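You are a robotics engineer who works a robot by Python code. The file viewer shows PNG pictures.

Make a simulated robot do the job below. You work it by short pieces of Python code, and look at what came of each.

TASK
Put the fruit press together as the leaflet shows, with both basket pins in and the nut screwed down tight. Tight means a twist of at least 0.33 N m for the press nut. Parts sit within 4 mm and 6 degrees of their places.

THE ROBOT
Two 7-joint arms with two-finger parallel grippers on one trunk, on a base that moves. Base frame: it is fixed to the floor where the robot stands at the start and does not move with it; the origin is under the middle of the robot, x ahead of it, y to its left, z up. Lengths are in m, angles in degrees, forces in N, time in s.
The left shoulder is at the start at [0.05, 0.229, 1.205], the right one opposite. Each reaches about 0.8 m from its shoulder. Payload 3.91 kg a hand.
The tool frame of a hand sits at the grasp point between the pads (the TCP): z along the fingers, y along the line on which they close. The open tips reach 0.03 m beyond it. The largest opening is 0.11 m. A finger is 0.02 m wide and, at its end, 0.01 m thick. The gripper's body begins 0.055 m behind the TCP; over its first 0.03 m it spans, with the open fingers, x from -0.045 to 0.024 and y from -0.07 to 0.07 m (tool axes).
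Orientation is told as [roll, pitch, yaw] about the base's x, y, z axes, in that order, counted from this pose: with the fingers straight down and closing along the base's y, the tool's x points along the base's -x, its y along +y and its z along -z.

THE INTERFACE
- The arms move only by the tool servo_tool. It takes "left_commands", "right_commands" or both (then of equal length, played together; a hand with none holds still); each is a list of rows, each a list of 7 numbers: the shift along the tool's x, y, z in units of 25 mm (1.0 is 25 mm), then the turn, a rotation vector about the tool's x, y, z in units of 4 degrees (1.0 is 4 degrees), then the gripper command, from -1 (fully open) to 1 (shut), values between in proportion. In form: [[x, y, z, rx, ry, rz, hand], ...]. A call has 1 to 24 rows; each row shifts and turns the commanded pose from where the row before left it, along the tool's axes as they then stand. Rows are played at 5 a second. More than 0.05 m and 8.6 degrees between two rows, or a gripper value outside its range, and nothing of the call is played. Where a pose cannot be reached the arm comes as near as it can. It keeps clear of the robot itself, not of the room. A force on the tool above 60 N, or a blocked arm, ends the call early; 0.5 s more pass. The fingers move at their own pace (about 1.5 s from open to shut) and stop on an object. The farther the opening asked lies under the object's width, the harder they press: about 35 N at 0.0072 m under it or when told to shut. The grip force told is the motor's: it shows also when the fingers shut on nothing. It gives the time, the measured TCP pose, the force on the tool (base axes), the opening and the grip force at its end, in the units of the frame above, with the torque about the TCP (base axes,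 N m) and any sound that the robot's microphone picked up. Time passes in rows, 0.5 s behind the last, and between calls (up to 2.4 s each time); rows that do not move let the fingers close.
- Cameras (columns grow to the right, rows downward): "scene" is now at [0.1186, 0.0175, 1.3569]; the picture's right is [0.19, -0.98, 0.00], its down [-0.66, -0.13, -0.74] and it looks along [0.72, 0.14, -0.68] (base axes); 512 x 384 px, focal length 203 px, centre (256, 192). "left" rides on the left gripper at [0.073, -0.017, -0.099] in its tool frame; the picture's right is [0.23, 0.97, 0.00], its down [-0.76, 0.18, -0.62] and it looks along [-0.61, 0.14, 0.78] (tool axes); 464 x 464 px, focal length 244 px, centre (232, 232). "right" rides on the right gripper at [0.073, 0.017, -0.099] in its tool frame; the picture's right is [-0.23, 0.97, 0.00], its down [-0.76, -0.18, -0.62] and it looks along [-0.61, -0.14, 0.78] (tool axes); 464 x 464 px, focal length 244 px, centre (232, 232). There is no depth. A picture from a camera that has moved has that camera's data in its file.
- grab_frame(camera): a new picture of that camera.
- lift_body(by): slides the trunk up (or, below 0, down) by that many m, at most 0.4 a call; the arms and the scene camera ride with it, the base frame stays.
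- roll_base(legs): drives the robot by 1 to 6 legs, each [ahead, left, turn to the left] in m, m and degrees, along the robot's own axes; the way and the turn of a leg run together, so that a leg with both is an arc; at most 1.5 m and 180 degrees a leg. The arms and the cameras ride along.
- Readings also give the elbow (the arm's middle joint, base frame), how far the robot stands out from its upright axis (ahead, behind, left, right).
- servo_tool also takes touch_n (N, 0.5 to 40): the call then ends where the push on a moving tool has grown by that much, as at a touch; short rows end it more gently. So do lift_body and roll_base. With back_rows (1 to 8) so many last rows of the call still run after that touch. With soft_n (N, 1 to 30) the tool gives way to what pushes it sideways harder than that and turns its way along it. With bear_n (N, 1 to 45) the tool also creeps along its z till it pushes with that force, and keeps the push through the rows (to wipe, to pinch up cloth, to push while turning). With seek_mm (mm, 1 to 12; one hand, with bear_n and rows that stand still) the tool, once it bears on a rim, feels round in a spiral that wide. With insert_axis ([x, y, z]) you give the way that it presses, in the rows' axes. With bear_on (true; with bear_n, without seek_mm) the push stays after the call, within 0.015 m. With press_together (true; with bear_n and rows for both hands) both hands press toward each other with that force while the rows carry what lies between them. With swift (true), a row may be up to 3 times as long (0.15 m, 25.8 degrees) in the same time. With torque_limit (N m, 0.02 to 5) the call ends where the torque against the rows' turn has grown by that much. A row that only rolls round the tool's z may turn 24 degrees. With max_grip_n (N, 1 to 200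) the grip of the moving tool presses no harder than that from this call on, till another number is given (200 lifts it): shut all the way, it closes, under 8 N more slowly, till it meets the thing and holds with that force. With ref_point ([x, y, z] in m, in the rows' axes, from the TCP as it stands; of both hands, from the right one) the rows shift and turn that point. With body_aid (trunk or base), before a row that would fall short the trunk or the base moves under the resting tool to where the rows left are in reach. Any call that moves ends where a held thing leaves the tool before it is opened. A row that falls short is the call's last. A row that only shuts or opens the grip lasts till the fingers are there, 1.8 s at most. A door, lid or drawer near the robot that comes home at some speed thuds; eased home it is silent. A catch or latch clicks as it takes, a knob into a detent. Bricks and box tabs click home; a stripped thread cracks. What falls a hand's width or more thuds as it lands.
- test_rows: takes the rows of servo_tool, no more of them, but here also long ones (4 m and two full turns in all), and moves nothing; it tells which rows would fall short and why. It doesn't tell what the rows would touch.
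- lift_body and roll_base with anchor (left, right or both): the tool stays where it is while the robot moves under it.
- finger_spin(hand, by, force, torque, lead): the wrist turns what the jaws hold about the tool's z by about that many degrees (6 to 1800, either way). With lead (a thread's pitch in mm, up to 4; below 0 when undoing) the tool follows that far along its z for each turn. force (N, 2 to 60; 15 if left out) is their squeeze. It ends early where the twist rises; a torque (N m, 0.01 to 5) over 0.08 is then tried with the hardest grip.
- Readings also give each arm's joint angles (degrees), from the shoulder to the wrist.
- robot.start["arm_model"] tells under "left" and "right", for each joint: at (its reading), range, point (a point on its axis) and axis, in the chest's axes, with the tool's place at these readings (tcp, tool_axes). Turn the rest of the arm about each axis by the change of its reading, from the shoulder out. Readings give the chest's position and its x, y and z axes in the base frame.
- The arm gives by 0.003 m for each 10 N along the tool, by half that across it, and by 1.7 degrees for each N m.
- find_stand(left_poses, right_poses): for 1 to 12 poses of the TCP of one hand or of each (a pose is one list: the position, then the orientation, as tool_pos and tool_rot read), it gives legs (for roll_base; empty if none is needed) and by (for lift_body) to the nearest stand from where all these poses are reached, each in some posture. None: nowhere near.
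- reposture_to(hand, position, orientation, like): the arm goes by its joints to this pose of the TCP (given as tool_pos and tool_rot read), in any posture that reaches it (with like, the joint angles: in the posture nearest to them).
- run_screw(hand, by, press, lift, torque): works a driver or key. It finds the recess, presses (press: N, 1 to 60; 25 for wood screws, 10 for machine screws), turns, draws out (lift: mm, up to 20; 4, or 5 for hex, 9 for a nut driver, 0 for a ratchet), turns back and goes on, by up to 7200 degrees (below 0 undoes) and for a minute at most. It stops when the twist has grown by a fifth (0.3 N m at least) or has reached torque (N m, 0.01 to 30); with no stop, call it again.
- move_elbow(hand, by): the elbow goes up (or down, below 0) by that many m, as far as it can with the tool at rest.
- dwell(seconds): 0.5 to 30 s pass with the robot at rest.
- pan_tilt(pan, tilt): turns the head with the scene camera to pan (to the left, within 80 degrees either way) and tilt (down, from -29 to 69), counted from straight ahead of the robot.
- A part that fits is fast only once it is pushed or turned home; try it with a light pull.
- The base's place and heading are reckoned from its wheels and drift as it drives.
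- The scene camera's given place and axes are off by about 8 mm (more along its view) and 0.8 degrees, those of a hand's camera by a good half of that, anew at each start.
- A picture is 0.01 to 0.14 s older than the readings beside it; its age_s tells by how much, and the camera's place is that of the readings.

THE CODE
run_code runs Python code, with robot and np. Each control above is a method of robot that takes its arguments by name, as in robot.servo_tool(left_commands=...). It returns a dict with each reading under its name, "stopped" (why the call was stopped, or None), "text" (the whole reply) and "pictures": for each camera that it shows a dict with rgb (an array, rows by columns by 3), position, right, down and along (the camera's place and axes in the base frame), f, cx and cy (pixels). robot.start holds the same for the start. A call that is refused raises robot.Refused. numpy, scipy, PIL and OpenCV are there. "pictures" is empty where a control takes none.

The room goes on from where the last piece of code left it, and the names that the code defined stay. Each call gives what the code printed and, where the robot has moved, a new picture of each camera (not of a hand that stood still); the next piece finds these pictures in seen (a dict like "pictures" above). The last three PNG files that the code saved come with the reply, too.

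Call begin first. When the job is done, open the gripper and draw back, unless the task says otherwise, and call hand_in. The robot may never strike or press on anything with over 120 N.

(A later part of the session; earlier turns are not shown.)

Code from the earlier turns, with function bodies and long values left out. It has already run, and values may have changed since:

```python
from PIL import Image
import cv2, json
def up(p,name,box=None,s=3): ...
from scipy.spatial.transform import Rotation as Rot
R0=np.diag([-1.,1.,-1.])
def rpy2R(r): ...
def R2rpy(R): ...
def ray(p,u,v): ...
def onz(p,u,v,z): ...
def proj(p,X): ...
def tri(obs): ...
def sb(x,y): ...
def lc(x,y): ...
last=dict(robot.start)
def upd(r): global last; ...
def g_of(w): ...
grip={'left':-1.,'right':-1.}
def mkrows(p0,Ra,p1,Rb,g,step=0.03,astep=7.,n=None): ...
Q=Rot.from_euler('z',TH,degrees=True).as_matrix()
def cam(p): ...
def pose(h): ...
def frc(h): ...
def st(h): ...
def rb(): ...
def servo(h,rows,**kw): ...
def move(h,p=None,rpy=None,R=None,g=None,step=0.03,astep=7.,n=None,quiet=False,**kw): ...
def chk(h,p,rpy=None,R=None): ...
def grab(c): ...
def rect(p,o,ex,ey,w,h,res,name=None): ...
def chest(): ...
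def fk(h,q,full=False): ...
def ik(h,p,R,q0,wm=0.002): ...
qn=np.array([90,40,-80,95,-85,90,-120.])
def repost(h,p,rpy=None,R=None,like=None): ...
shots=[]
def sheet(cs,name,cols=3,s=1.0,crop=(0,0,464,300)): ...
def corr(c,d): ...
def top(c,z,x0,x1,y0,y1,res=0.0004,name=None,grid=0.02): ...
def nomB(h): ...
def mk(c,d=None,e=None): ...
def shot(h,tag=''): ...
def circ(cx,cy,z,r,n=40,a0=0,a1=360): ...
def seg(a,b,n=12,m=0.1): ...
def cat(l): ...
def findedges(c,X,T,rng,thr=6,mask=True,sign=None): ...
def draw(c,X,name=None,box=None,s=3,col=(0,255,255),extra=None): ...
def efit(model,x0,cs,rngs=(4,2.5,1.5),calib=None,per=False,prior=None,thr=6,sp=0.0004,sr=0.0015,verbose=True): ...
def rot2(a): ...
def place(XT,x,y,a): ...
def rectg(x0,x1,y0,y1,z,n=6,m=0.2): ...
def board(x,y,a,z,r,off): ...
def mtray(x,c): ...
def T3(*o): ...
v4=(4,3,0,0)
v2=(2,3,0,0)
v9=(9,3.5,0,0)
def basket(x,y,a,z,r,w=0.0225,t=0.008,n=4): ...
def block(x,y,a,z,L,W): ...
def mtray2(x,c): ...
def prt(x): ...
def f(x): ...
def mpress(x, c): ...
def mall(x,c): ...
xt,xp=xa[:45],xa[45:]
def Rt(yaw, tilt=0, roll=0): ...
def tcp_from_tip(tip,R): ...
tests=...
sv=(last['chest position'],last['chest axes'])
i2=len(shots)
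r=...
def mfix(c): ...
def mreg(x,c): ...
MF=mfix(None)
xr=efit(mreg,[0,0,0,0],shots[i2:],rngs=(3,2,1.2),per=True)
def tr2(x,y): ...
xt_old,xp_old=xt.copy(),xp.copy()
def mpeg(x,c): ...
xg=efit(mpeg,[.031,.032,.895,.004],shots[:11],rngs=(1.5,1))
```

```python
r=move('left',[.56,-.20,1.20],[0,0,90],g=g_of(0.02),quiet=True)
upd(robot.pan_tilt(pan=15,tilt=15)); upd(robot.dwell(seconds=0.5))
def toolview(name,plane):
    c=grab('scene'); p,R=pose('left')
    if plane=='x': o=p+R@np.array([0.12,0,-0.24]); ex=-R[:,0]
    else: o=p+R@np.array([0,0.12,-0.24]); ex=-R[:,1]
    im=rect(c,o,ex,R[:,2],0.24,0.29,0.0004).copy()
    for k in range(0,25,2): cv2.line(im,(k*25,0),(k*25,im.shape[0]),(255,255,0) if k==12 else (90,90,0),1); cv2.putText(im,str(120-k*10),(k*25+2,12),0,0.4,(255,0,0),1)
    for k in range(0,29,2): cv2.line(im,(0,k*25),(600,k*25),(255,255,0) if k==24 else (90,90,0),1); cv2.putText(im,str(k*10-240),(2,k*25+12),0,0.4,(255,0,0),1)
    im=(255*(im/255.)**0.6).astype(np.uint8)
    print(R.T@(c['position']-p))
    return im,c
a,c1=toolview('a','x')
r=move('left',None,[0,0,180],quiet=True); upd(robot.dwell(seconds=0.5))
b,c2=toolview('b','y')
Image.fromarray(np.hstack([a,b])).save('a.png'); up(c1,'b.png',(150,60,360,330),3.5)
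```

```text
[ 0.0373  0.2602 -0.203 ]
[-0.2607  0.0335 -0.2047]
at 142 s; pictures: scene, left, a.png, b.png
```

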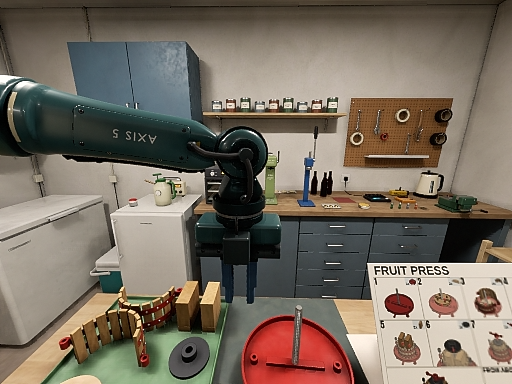

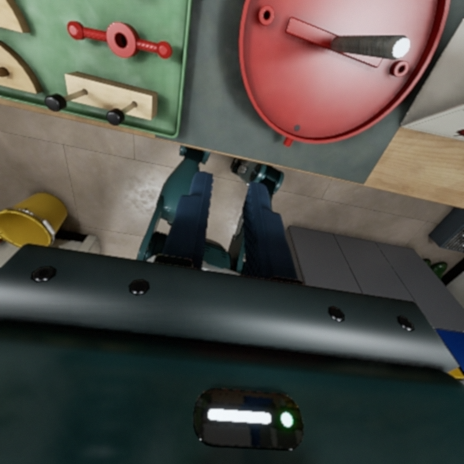

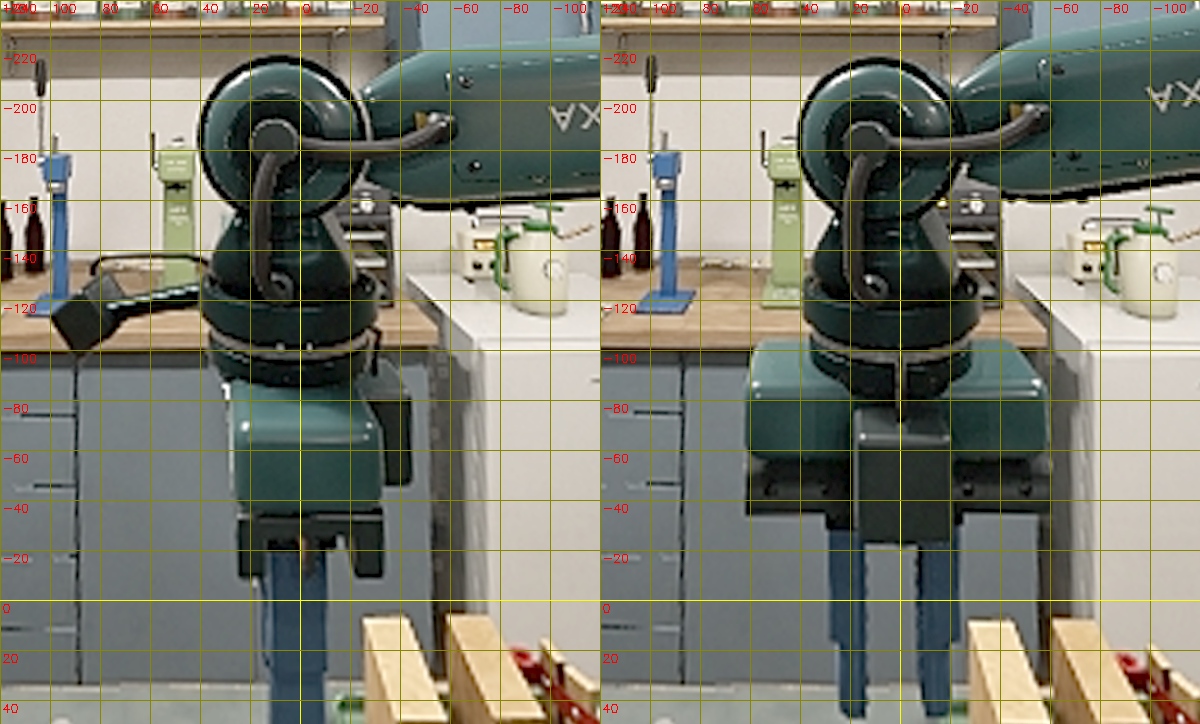

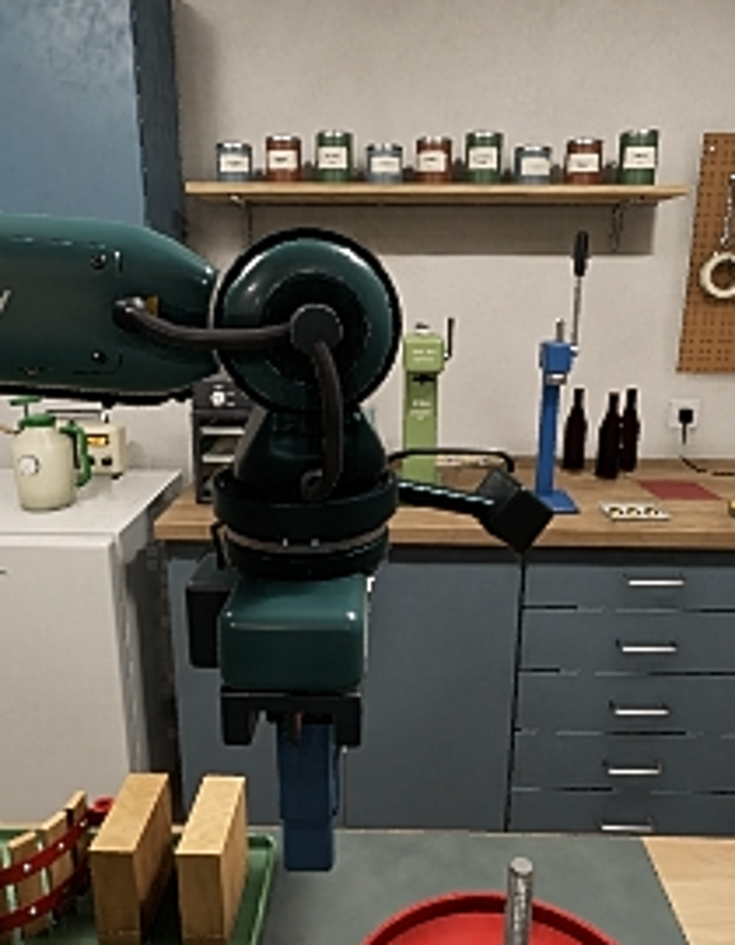

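```python
upd(robot.pan_tilt(pan=15,tilt=50))
def goto(h,p,R,g=None,tol=0.0008,atol=0.3,it=3,step=0.03,astep=7.,verbose=True):
    p=np.array(p,float)
    r=move(h,p,R=R,g=g,quiet=True,step=step,astep=astep)
    for k in range(it):
        if r['stopped']: break
        upd(robot.dwell(seconds=0.5)); a,B=pose(h)
        e=np.linalg.norm(a-p); ea=np.degrees(np.linalg.norm(Rot.from_matrix(B.T@R).as_rotvec()))
        if (e<tol and ea<atol) or e>0.02: break
        r=move(h,p,R=R,quiet=True)
    if verbose:
        st(h); print('  err mm',np.round((pose(h)[0]-p)*1000,1),[l for l in r['text'].split('\n') if 'reach' in l or 'sound' in l or 'heard' in l])
    return r
def rel(h,d,g=None,step=0.01,n=None,verbose=True,dR=None,**kw):
    p,R=pose(h)
    r=move(h,p+np.array(d,float),R=R if dR is None else dR@R,g=g,step=step,n=n,quiet=not verbose,**kw); return r
def setg(h,g,n=1,**kw):
    grip[h]=g; r=servo(h,[[0,0,0,0,0,0,g]]*n,**kw); st(h); return r
def tipof(h): p,R=pose(h); return p+0.03*R[:,2]
Rb=Rt(179.6,20)
peg1=np.array([xt[0]+0.0315,xt[1],0.8827])
r=goto('left',tcp_from_tip([.56,.10,1.06],Rb),Rb,g=g_of(0.09),it=0)
r=goto('left',tcp_from_tip(peg1+[-0.0015,0,0.035],Rb),Rb)
c=shot('left','b1')
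draw(c,np.vstack([mtray(xt,None)[0]]),'a.png',s=3);
```

```text
left t 146.2 pos [0.5683 0.1005 1.0891] rpy [ -0.2 -20.1 179.8] F [ 0.1 -0.5 -0.2] T [-0.01 -0.01 -0.01] w 0.0901 gf 0.0 J [138.7, 82.6, -131.0, 108.7, -69.5, 110.9, 40.5] stop None
  err mm [-1.9  0.6  0.9] []
left t 150.8 pos [0.5302 0.1634 0.9447] rpy [  0.4 -20.1 179.7] F [-0.3 -0.2  0.1] T [-0.03 -0.01  0.01] w 0.0901 gf 0.0 J [122.0, 97.3, -136.2, 109.5, -89.0, 95.3, 27.4] stop None
  err mm [-1.4  1.3 -1.2] []
at 151 s; pictures: scene, left, a.png
```

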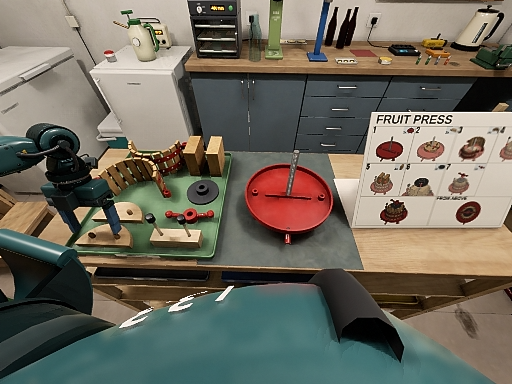

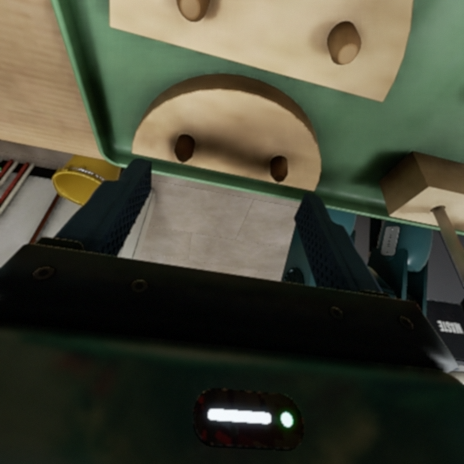

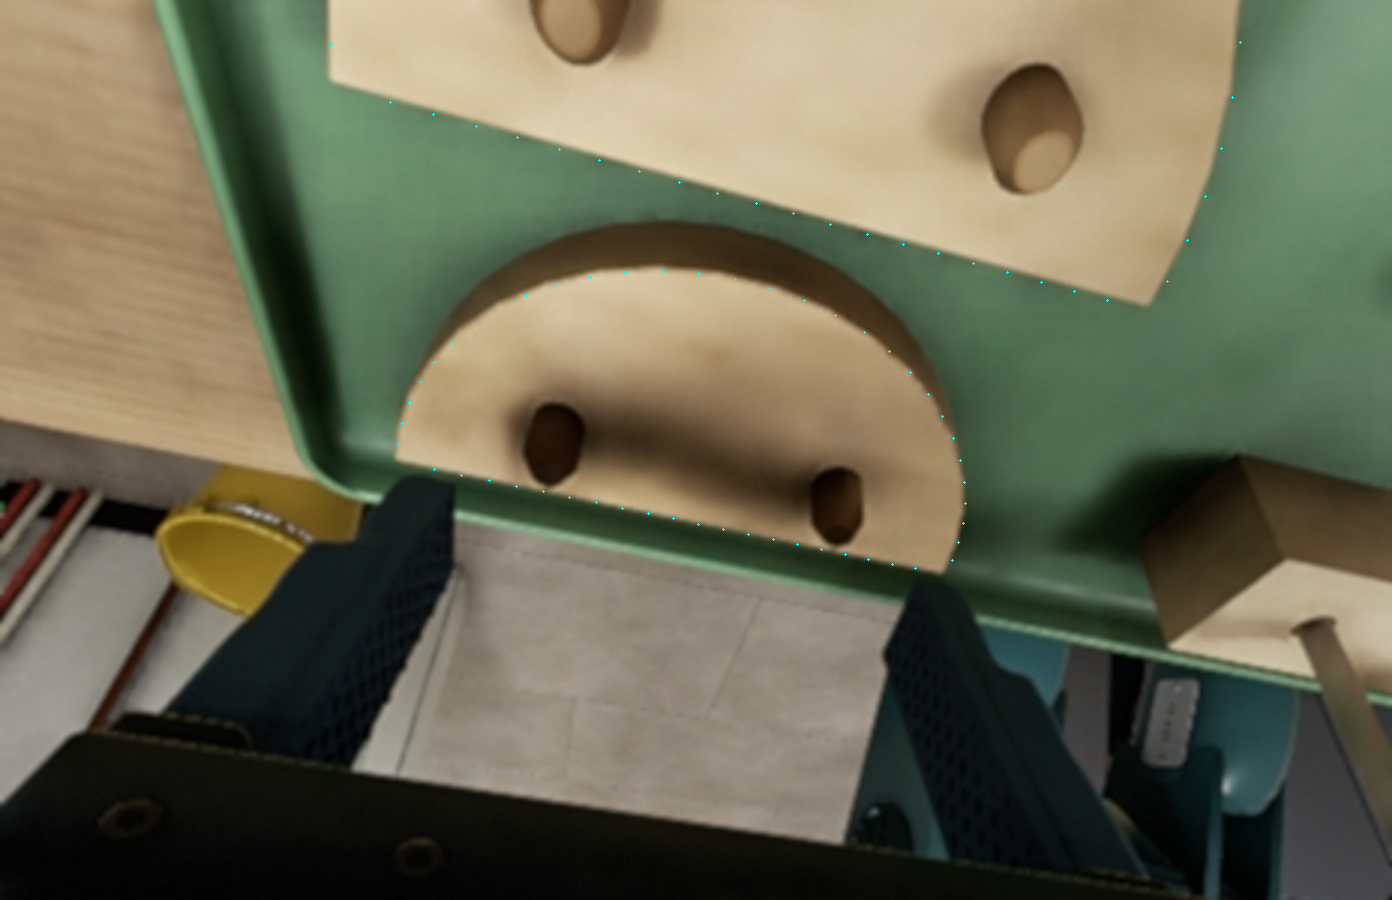

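```python
def visfix(c,XT,rngs=(3,1.5),sp=0.001,sr=0.002):
    efit(lambda x,c_:XT,[0.],[c],rngs=rngs,per=True,prior=[1.],sp=sp,sr=sr,verbose=False); return c['tp']+c['e'][:3]
XTb=cat([board(*xt[0:3],*xt[6:9]),board(*xt[3:6],*xt[6:9])])
tgt=tcp_from_tip(peg1+[-0.0015,0,0.035],Rb)
print('vis',(visfix(c,XTb)-tgt)*1000,(c['tp']-tgt)*1000,(c['fk'][0]-tgt)*1000)
for d in([0,0,0],[0.001,-0.001,0.001],[0,0,0],[-.001,0,0],[0.001,0,0]):
    R=pose('left')[1]
    r=servo('left',[list(R.T@np.array(d)/0.025)+[0,0,0,grip['left']]]); a=pose('left')[0]
    c=shot('left','b1'); print(d,'ret',np.round((a-tgt)*1000,1),'read',np.round((c['tp']-tgt)*1000,1),'vis',np.round((visfix(c,XTb)-tgt)*1000,1),'fk',np.round((c['fk'][0]-tgt)*1000,1),np.round(R2rpy(c['tR']),1),last['chest position'])
```

```text
vis [-1.6629  0.6125 -0.6636] [-1.099   1.2638 -0.7908] [-1.6542  1.0697 -1.9275]
[0, 0, 0] ret [-1.1  1.3 -0.7] read [-1.1  1.4 -0.7] vis [-1.6  0.6 -0.6] fk [-1.7  1.1 -1.9] [  0.3 -19.9 179.7] [0.2408, -0.1507, 1.2143]
[0.001, -0.001, 0.001] ret [1.3 1.1 0.1] read [1.1 1.  0. ] vis [0.4 0.7 0.4] fk [ 0.2  0.9 -0.7] [  0.4 -19.9 179.7] [0.2408, -0.1507, 1.2143]
[0, 0, 0] ret [ 1.   1.1 -0.1] read [ 1.   1.1 -0.1] vis [0.4 0.7 0.3] fk [ 0.2  0.9 -0.7] [  0.4 -19.9 179.7] [0.2408, -0.1507, 1.2143]
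[-0.001, 0, 0] ret [-0.5  1.1  0.3] read [-0.5  1.1  0.3] vis [-0.7  0.7  0.3] fk [-0.8  1.1 -0.9] [  0.4 -19.9 179.7] [0.2408, -0.1507, 1.2143]
[0.001, 0, 0] ret [0.6 0.4 0.5] read [0.4 0.4 0.4] vis [0.3 0.7 0.2] fk [-0.2  1.  -1. ] [  0.4 -19.9 179.6] [0.2408, -0.1507, 1.2143]
at 156 s; pictures: scene
```

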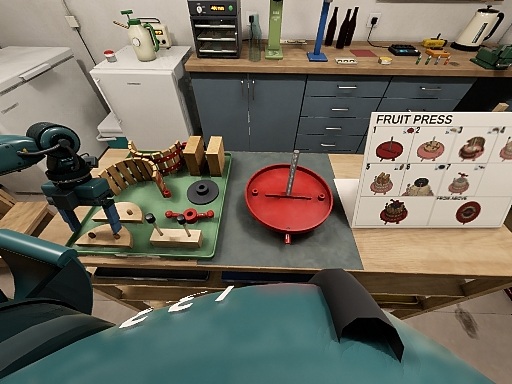

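```python
r=rel('left',[0,0,-0.022],step=0.011)
r=rel('left',[0,0,-0.014],step=0.002,touch_n=2.5); print(tipof('left'))
c=shot('left','b1'); print('vis tip',visfix(c,XTb)+0.03*c['tR'][:,2]); st('left')
draw(c,XTb[0],'a.png',s=3);
```

```text
left t 157.0 pos [0.5333 0.1617 0.926 ] rpy [  0.4 -19.9 179.6] F [-0.2 -0.1  0.1] T [0.02 0.02 0.03] w 0.0901 gf 0.0 J [119.3, 95.4, -136.6, 108.3, -88.6, 91.9, 27.2] stop None
["left joints allow a turn about the tool's z of: [200.0, -140.0]", 'stops so far: 1']
left t 159.0 pos [0.5332 0.1637 0.9142] rpy [  0.3 -19.9 179.6] F [ 0.6 -0.4  0.9] T [ 0.01 -0.03  0.02] w 0.0901 gf 0.3 J [114.8, 94.1, -135.4, 107.5, -88.5, 88.4, 27.0] stop stopped in row 8 (left hand): the force on the tool changed by as much as was asked; the commanded pose now lies on the row's line, as far along as the tool got
["left joints allow a turn about the tool's z of: [200.0, -140.0]", 'stops so far: 1', "stopped in row 8 (left hand): the force on the tool changed by as much as was asked; the commanded pose now lies on the row's line, as far along as the tool got"]
[0.523  0.1636 0.886 ]
vis tip [0.5216 0.163  0.8863]
left t 159.5 pos [0.5332 0.1637 0.9142] rpy [  0.3 -19.9 179.6] F [0.  0.6 0.3] T [ 0.03 -0.02 -0.04] w 0.0901 gf 0.1 J [114.8, 94.1, -135.4, 107.5, -88.5, 88.4, 26.9] stop None
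at 159 s; pictures: scene, left, a.png
```

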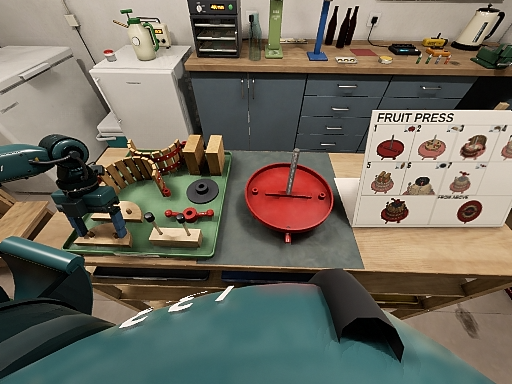

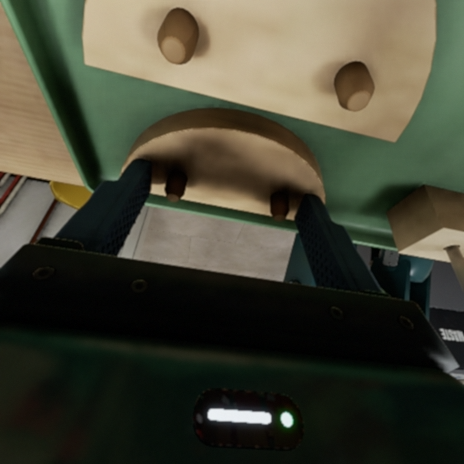

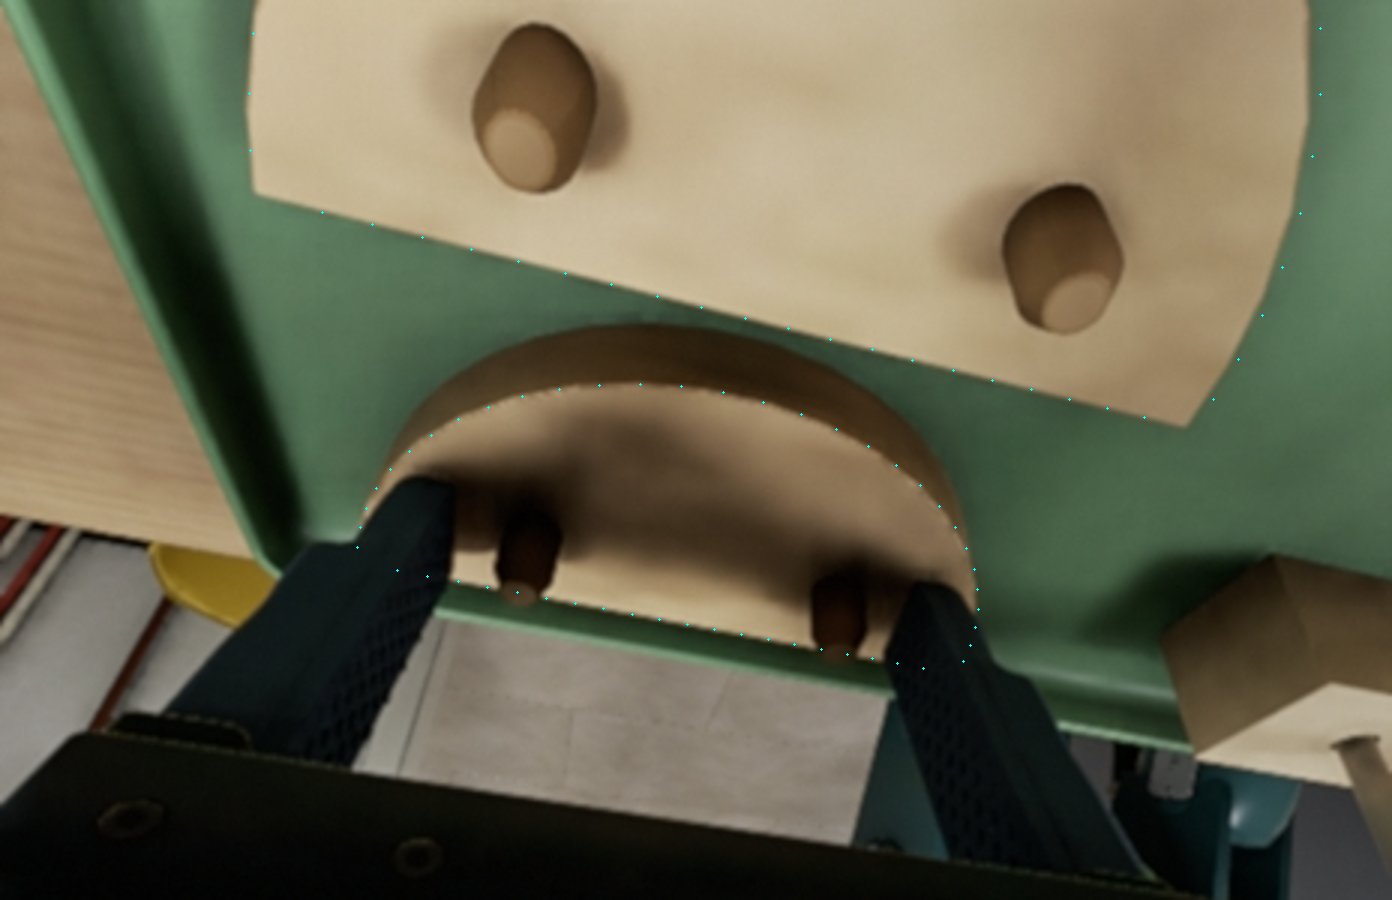

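```python
r=rel('left',[0,-0.0008,0.001],n=1)
r=setg('left',1.0,max_grip_n=25)
upd(robot.dwell(seconds=0.5)); st('left')
c0=shot('left','b1g')
r=rel('left',[0,0,0.025],step=0.005)
c=shot('left','b1g'); st('left')
Image.fromarray(np.vstack([draw(c0,XTb[0],s=4,box=(90,80,370,250)),draw(c,None,s=4,box=(90,80,370,250))])).save('a.png')
```

```text
left t 159.9 pos [0.5326 0.1632 0.9145] rpy [  0.3 -19.9 179.6] F [ 0.9 -0.2  0.1] T [-0.01 -0.01 -0.04] w 0.0901 gf 0.0 J [114.8, 94.1, -135.3, 107.7, -88.4, 88.5, 27.1] stop None
["left joints allow a turn about the tool's z of: [200.0, -140.0]", 'stops so far: 1']
left t 160.9 pos [0.5328 0.1632 0.9147] rpy [  0.3 -20.2 179.8] F [-0.2 -0.1 -0.7] T [0.03 0.04 0.01] w 0.0748 gf 23.3 J [114.7, 93.7, -135.3, 107.4, -88.1, 88.6, 27.1] stop None
left t 161.4 pos [0.5329 0.1631 0.9146] rpy [  0.3 -20.3 179.8] F [-0.   0.2  0.1] T [-0.    0.02 -0.05] w 0.0748 gf 22.5 J [114.7, 93.7, -135.3, 107.3, -88.0, 88.6, 27.0] stop None
left t 163.4 pos [0.5326 0.1634 0.9405] rpy [  0.4 -20.2 179.7] F [-0.1  1.2 -0.4] T [-0.01 -0.03  0.  ] w 0.0748 gf 23.4 J [115.5, 95.6, -131.4, 108.6, -87.9, 93.5, 27.2] stop None
["left joints allow a turn about the tool's z of: [200.0, -140.0]", 'stops so far: 1']
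left t 163.9 pos [0.5325 0.1634 0.9402] rpy [  0.3 -20.3 179.7] F [-0.1  0.1 -0.5] T [-0.    0.02 -0.01] w 0.0748 gf 23.3 J [115.5, 95.6, -131.5, 108.6, -87.9, 93.5, 27.2] stop None
at 164 s; pictures: scene, left, a.png
```

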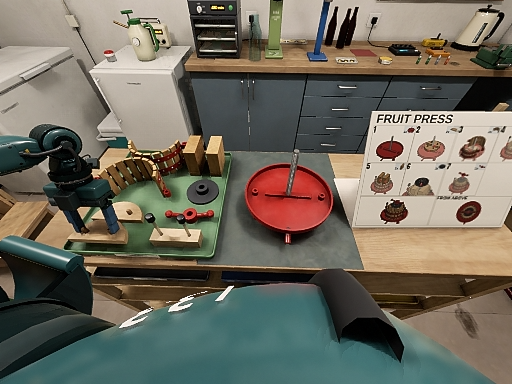

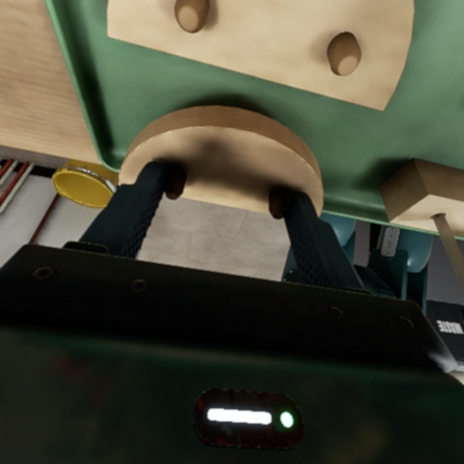

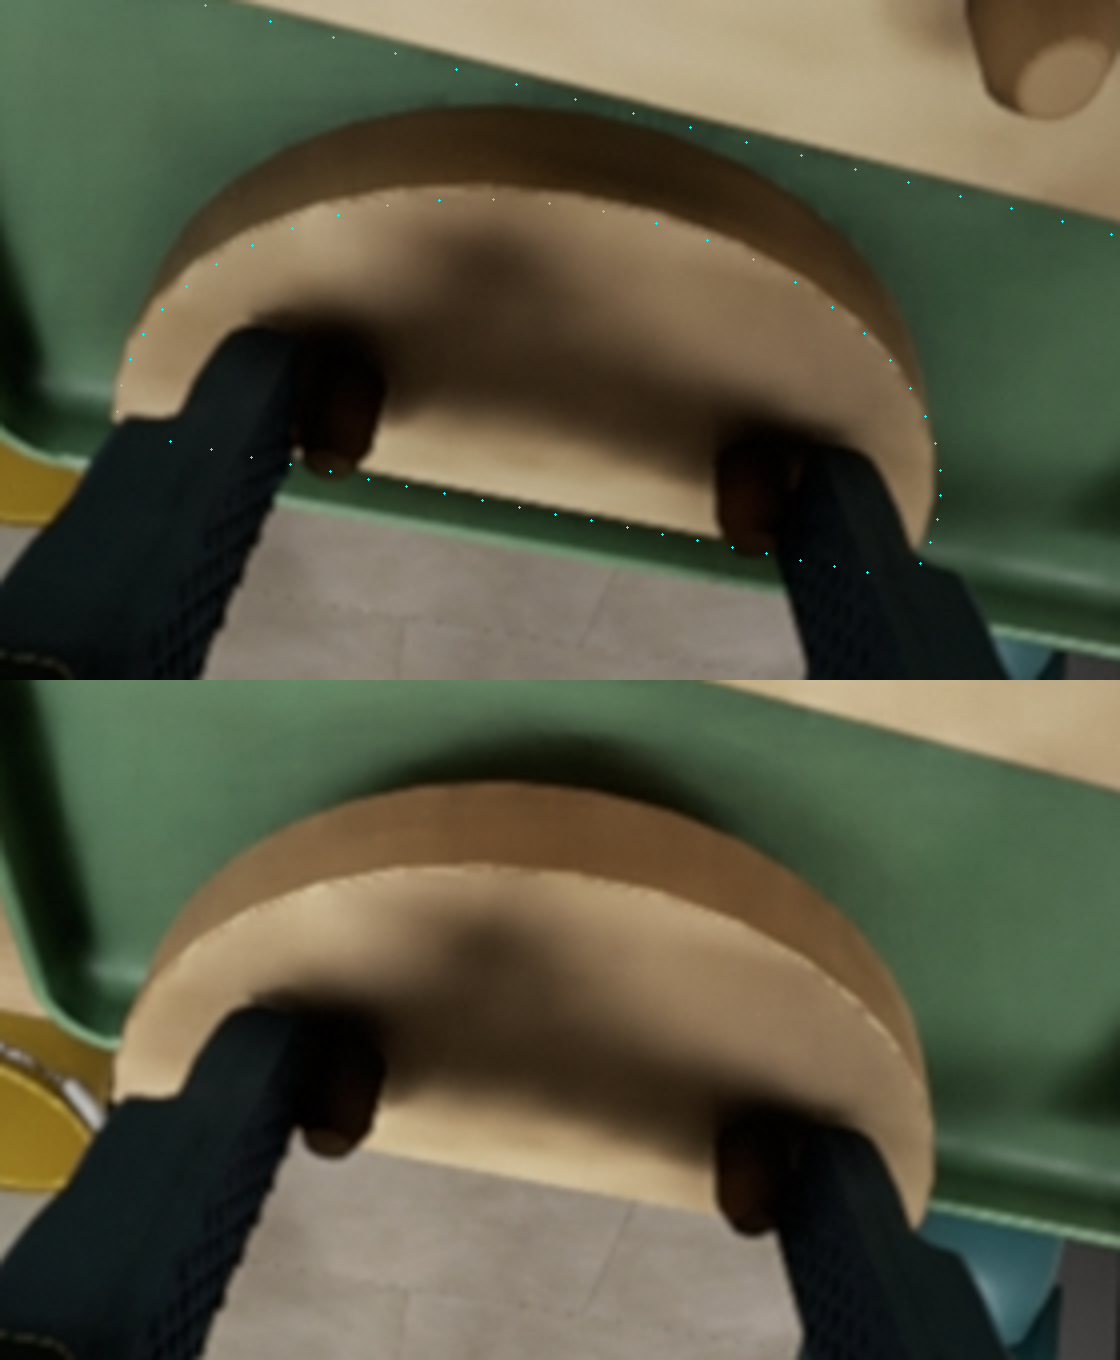

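```python
BODY={}
for h,poly in dict(left=[(0,262),(21,243),(412,298),(464,350),(464,464),(0,464)],right=[(0,335),(35,297),(440,238),(464,255),(464,464),(0,464)]).items():
    m=np.zeros((464,464),np.uint8); cv2.fillPoly(m,[np.array(poly)],1); BODY[h]=m
def setmask(c,extra=None):
    h=c['h']; k=mk(dict(c,tp=np.zeros(3),tR=np.eye(3),e=None)); m=BODY[h].copy(); w=c['w']/2
    for sg in(1,-1):
        for (z0,z1,t,hx) in[(0.03,0.0,0.0105,0.0105),(0.002,-0.055,0.017,0.012)]:
            X=np.array([[x,sg*y,z] for x in(-hx,hx) for y in(w,w+t) for z in(z0,z1)])
            cv2.fillConvexPoly(m,cv2.convexHull(proj(k,X).astype(np.int32)),1)
    if extra is not None:
        for X in extra: cv2.fillConvexPoly(m,cv2.convexHull(proj(mk(c),X).astype(np.int32)),1)
    c['mask']=cv2.dilate(m,np.ones((7,7),np.uint8)); return c
_shot=shot
def shot(h,tag=''): return setmask(_shot(h,tag))
def cpose(c):
    e=c.get('e',np.zeros(6)); return c['tp']+e[:3],Rot.from_rotvec(e[3:]).as_matrix()@c['tR']
setmask(c0); visfix(c0,XTb,rngs=(5,3,1.5)); print(c0['e'][:3]*1000,np.degrees(c0['e'][3:]))
xb=efit(lambda x,c:board(*x,*xt[6:9]),xt[0:3],[c0],rngs=(2,1.2)); print(xb,xt[0:3])
def inhand(c,pos,yaw):
    p,R=cpose(c); return R.T@(np.array(pos)-p),R.T@rot2(yaw)
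def toolfor(H,pos,yaw,Rw=None):
    R=(rot2(yaw) if Rw is None else Rw)@H[1].T; return np.array(pos)-R@H[0],R
def objpose(c,H):
    p,R=cpose(c); Ro=R@H[1]; return p+R@H[0],Rot.from_matrix(Ro).as_euler('xyz',degrees=True)
H=inhand(c0,[xb[0],xb[1],xt[6]],xb[2]*1000); print(H)
im=draw(c0,XTb[0],s=2); im[cv2.resize(c0['mask'][:300],(928,600))>0]//=2; im[cv2.resize(c0['mask'][:300],(928,600))>0]+=np.uint8(60); Image.fromarray(im).save('a.png')
PC=np.array([xp[0],xp[1],0]); PA=xp[2]*1000; PR=rot2(PA); ZF=0.905
def pw(x,y,z): return PC+PR@np.array([x,y,0])+[0,0,z]
r=goto('left',*toolfor(H,[.50,.15,1.02],0),it=0,step=0.02)
r=goto('left',*toolfor(H,[.60,-.02,1.03],0),it=0,step=0.025)
r=goto('left',*toolfor(H,pw(0.025,0.15,1.02),PA),it=0,step=0.025)
r=goto('left',*toolfor(H,pw(0.025,0.0,1.00),PA),it=1,step=0.015)
c=shot('left','b1p')
```

```text
[-1.0462 -1.0296  0.8222] [-0.0258 -0.021  -0.0262]
rng 2 n 36 med 0.171 inl 0.94
rng 1.2 n 34 med 0.129 inl 1.0
[ 0.4913  0.1622 -0.0004] [ 0.4914  0.1622 -0.0004]
(array([-0.0267, -0.0001,  0.0448]), array([[ 0.938 ,  0.0034, -0.3466],
       [ 0.0056, -1.    ,  0.0054],
       [-0.3466, -0.007 , -0.938 ]]))
left t 165.5 pos [0.5405 0.149  1.0529] rpy [   0.3  -20.2 -179.8] F [-0.3  1.1 -0.8] T [-0.01  0.02  0.03] w 0.0748 gf 23.3 J [121.6, 95.1, -115.0, 111.4, -78.8, 114.0, 33.7] stop None
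  err mm [-0.1 -1.3  0.2] []
left t 167.6 pos [ 0.6417 -0.0225  1.0643] rpy [   0.3  -20.2 -179.8] F [-0.6 -0.3 -0.4] T [ 0.01 -0.01  0.01] w 0.0748 gf 23.0 J [110.4, 58.6, -110.7, 95.9, -64.5, 99.0, 49.4] stop None
  err mm [ 1.1 -2.8  1.6] []
left t 169.4 pos [ 0.7267 -0.1651  1.0495] rpy [  0.  -20.4 176.7] F [-0.7 -0.4 -0.2] T [-0.01 -0.04 -0.03] w 0.0748 gf 23.1 J [100.7, 26.7, -106.8, 61.3, -61.9, 99.3, 43.1] stop None
  err mm [-2.8  0.3 -3.2] []
left t 173.2 pos [ 0.7192 -0.3141  1.0345] rpy [  0.3 -19.9 176.7] F [ 0.1 -0.6 -0.6] T [ 0.03 -0.01  0.  ] w 0.0748 gf 23.4 J [95.4, 0.1, -105.6, 35.1, -60.0, 99.6, 44.5] stop None
  err mm [-1.1  1.1  1.8] []
at 174 s; pictures: scene, left, a.png
```

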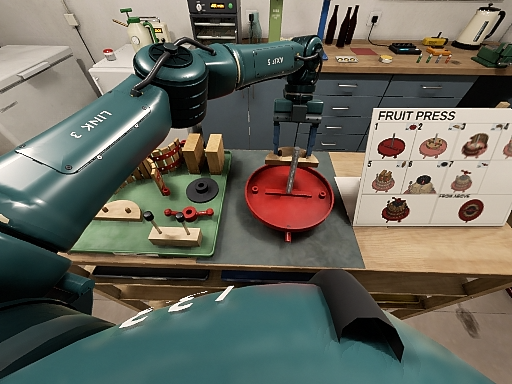

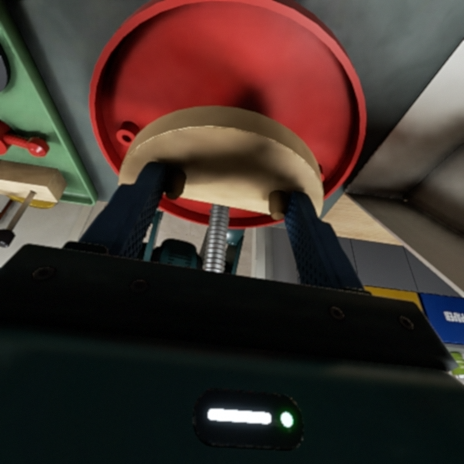

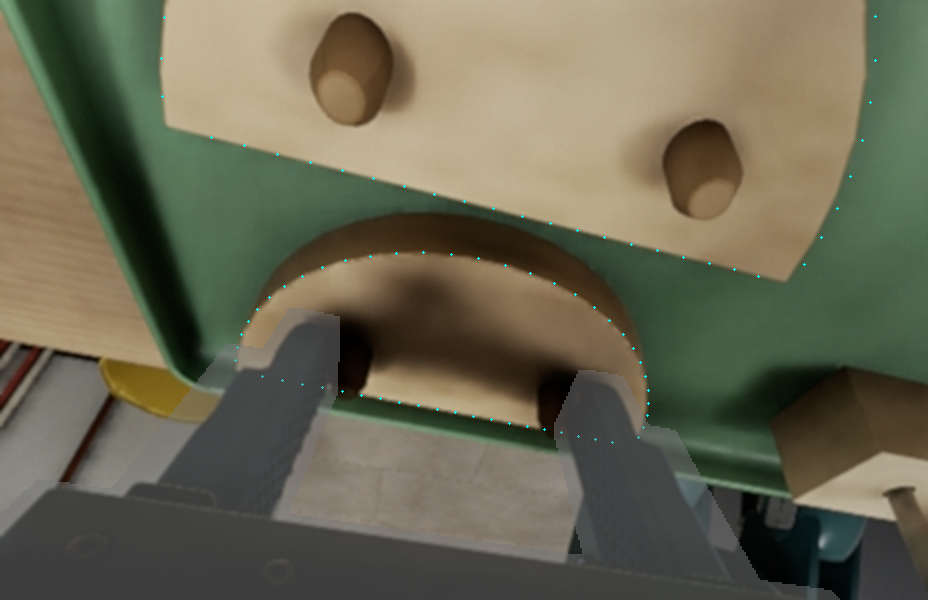

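```python
def heldpts(c,H,X): p,R=cpose(c); return p+(H[0]+np.array(X)@H[1].T)@R.T
BH=np.vstack([board(0,0,0,z,0.0704,0.0092)[0] for z in(0,-0.016)]+[[[0.009,sg*0.07,z] for sg in(1,-1) for z in(0,-0.016)]])
def pressXT(rib=False):
    x=xp; l=[circ(0,0,x[3],x[4],120),circ(0,0,x[3],x[5],120)]
    for sg in(1,-1): l+= [circ(0,sg*x[6],x[7],x[8],12),circ(0,sg*x[6],x[7],x[9],16)]
    l+=[circ(x[15],0,x[16],x[17],10)]
    return place(cat(l),x[0],x[1],x[2]*1000)
def inpress(p): return PR.T@(np.array(p)-PC)
def check(h,H,hull,XT=None,tag='',name='a.png',extra=None,box=(0,0,464,300)):
    c=shot(h,tag); setmask(c,[heldpts(c,H,q) for q in hull]); XT=pressXT() if XT is None else XT
    visfix(c,XT,rngs=(4,2,1.2))
    p,a=objpose(c,H); print('e',np.round(c['e'][:3]*1000,1),np.round(np.degrees(c['e'][3:]),2),'obj in press',np.round(inpress(p)*1000,1),'ang',np.round(a-[0,0,PA],2))
    draw(c,np.vstack([XT[0]]+[heldpts(c,H,q) for q in (hull if extra is None else extra)]),name,s=3,box=box); return c,p,a
r=goto('left',*toolfor(H,pw(0.008,0.0,0.94),PA),it=1,step=0.01)
c,p,a=check('left',H,[BH])
```

```text
left t 176.5 pos [ 0.7045 -0.3163  0.9704] rpy [  0.4 -20.5 176.6] F [ 0.7  0.4 -0.6] T [ 0.02 -0.01 -0.01] w 0.0748 gf 23.2 J [90.0, 1.7, -106.8, 40.4, -61.8, 92.9, 46.5] stop None
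  err mm [ 1.1 -2.2 -2.3] []
e [-0.7  0.7 -0. ] [-0.06 -0.13 -0.04] obj in press [  8.3  -1.3 937.9] ang [-0.12  0.09 -0.15]
at 177 s; pictures: scene, left, a.png
```

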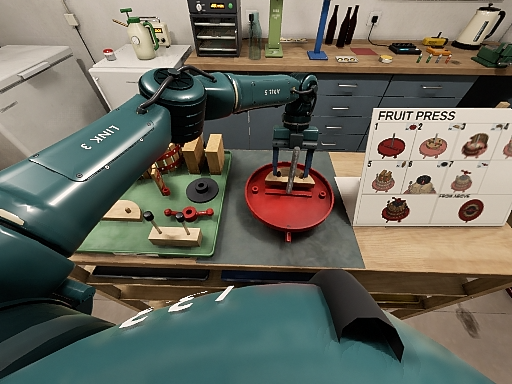

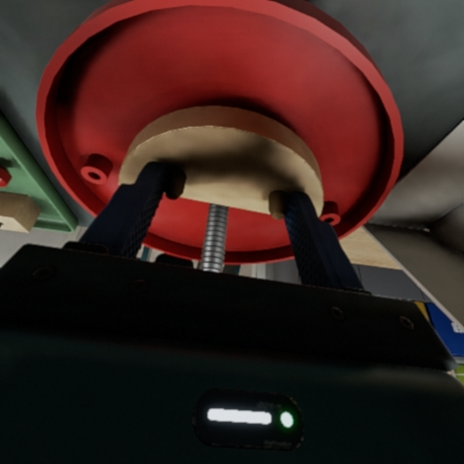

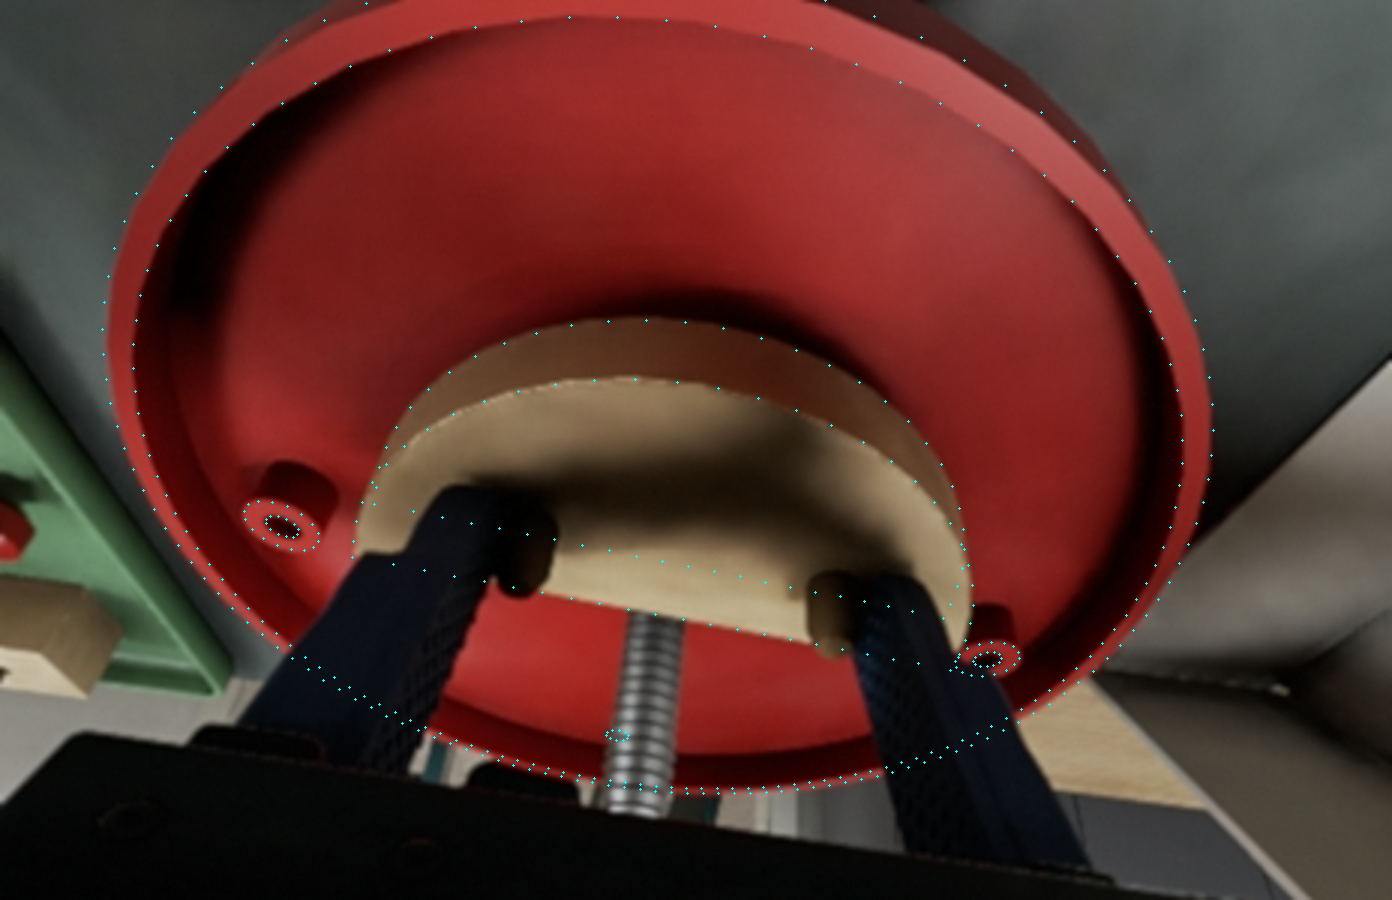

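```python
def nudge(h,d,dyaw=0,g=None,n=None,step=0.004,verbose=True,about=None,drot=None,**kw):
    # pure relative move in table axes, independent of pose readings
    p,R=pose(h); d=np.array(d,float)
    dR=Rot.from_euler('xyz',[0,0,dyaw] if drot is None else drot,degrees=True).as_matrix()
    if about is not None: d=d+dR@(p-about)-(p-about)
    return move(h,p+d,R=dR@R,g=g,step=step,n=n,quiet=not verbose,**kw)
r=nudge('left',pw(0.001,0,0.9245)-p,dyaw=PA-a[2],about=p)
c,p,a=check('left',H,[BH])
```

```text
left t 178.0 pos [ 0.6967 -0.3132  0.9563] rpy [  0.5 -20.4 177. ] F [-0.3 -0.8 -1. ] T [-0.04  0.03 -0.03] w 0.0748 gf 23.4 J [89.2, 3.4, -107.1, 44.2, -62.3, 90.6, 48.7] stop None
["left joints allow a turn about the tool's z of: [220.0, -130.0]", 'stops so far: 1']
e [0.1 0.1 1.4] [ 0.   -0.03 -0.02] obj in press [  1.5   0.3 925.2] ang [-0.16  0.09  0.31]
at 179 s; pictures: scene, left, a.png
```

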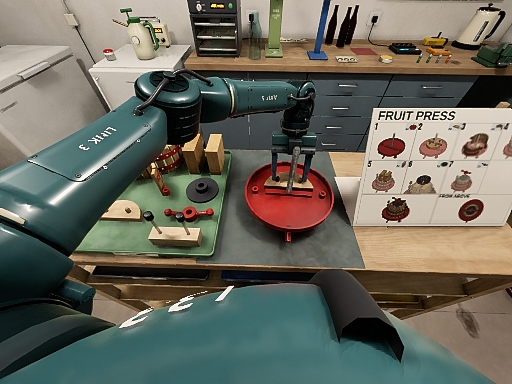

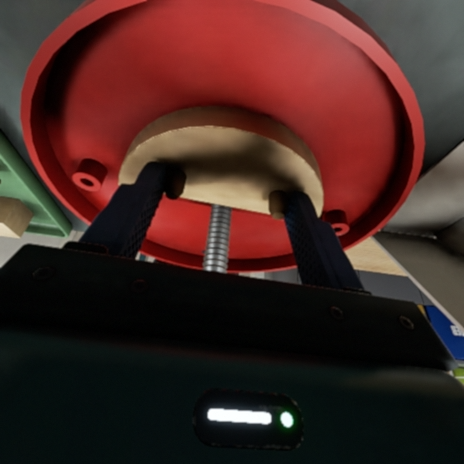

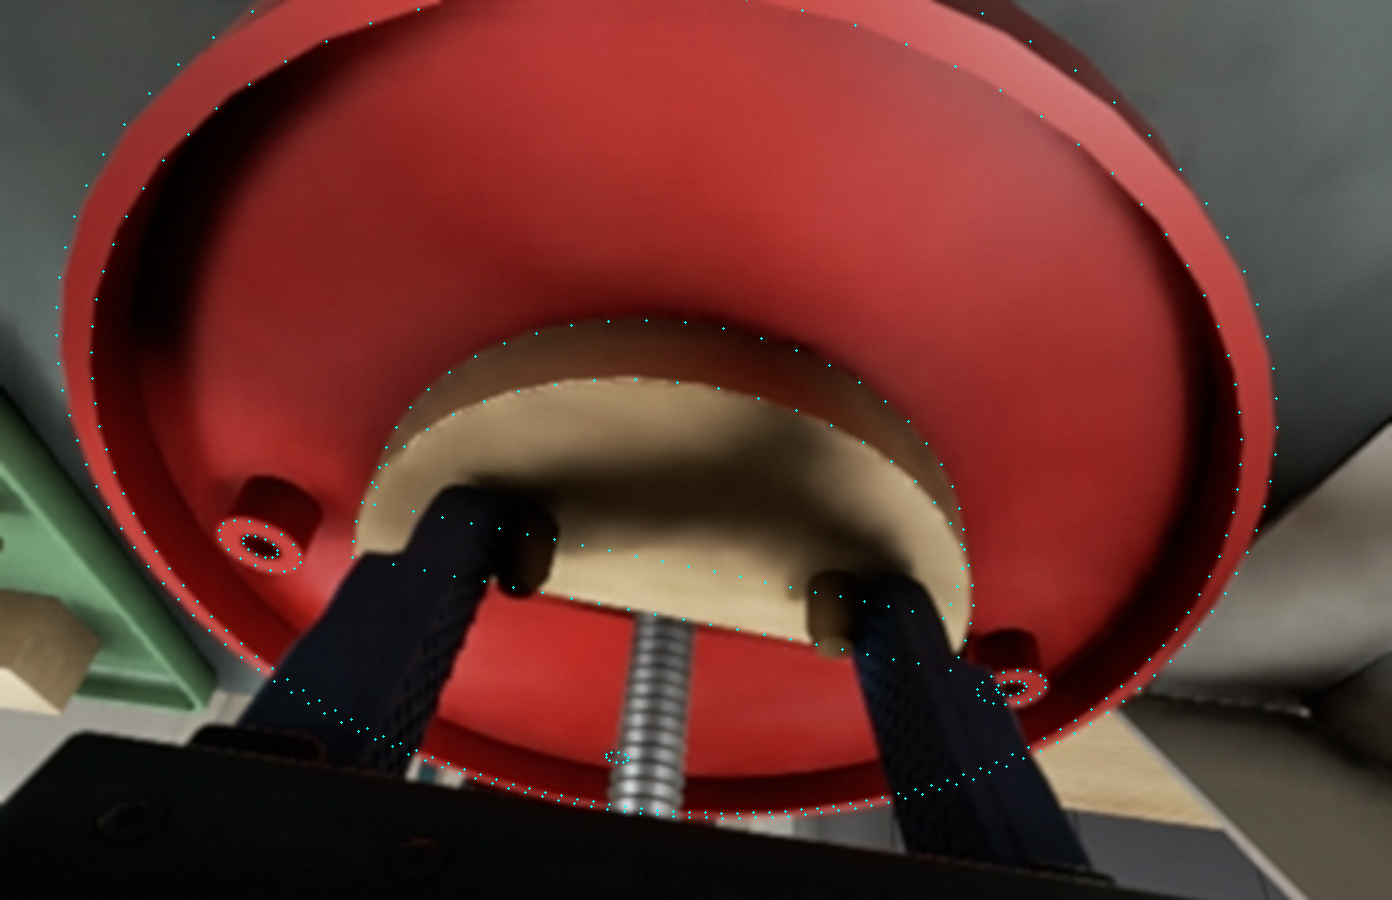

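```python
r=nudge('left',pw(0.0,0,0.9235)-p,dyaw=PA-a[2],about=p)
r=nudge('left',[0,0,-0.006],step=0.001,touch_n=2.5)
c,p,a=check('left',H,[BH])
```

```text
left t 179.2 pos [ 0.6967 -0.3141  0.9554] rpy [  0.3 -20.3 176.6] F [-0.9 -0.5  0.2] T [0.04 0.01 0.01] w 0.0748 gf 23.2 J [89.1, 3.2, -107.2, 44.1, -62.4, 90.6, 48.2] stop None
["left joints allow a turn about the tool's z of: [220.0, -130.0]", 'stops so far: 1']
left t 180.3 pos [ 0.6962 -0.3141  0.9553] rpy [  0.3 -20.4 176.6] F [0.8 0.7 0.9] T [ 0.05 -0.    0.03] w 0.0748 gf 23.3 J [89.1, 3.2, -107.2, 44.2, -62.4, 90.6, 48.3] stop stopped in row 3 (left hand): the force on the tool changed by as much as was asked; the commanded pose now lies on the row's line, as far along as the tool got
["left joints allow a turn about the tool's z of: [220.0, -130.0]", 'stops so far: 1', "stopped in row 3 (left hand): the force on the tool changed by as much as was asked; the commanded pose now lies on the row's line, as far along as the tool got"]
e [-0.6  0.   0.9] [-0.07 -0.01 -0.02] obj in press [  0.4  -0.2 923.5] ang [-0.04  0.1  -0.16]
at 181 s; pictures: scene, a.png
```

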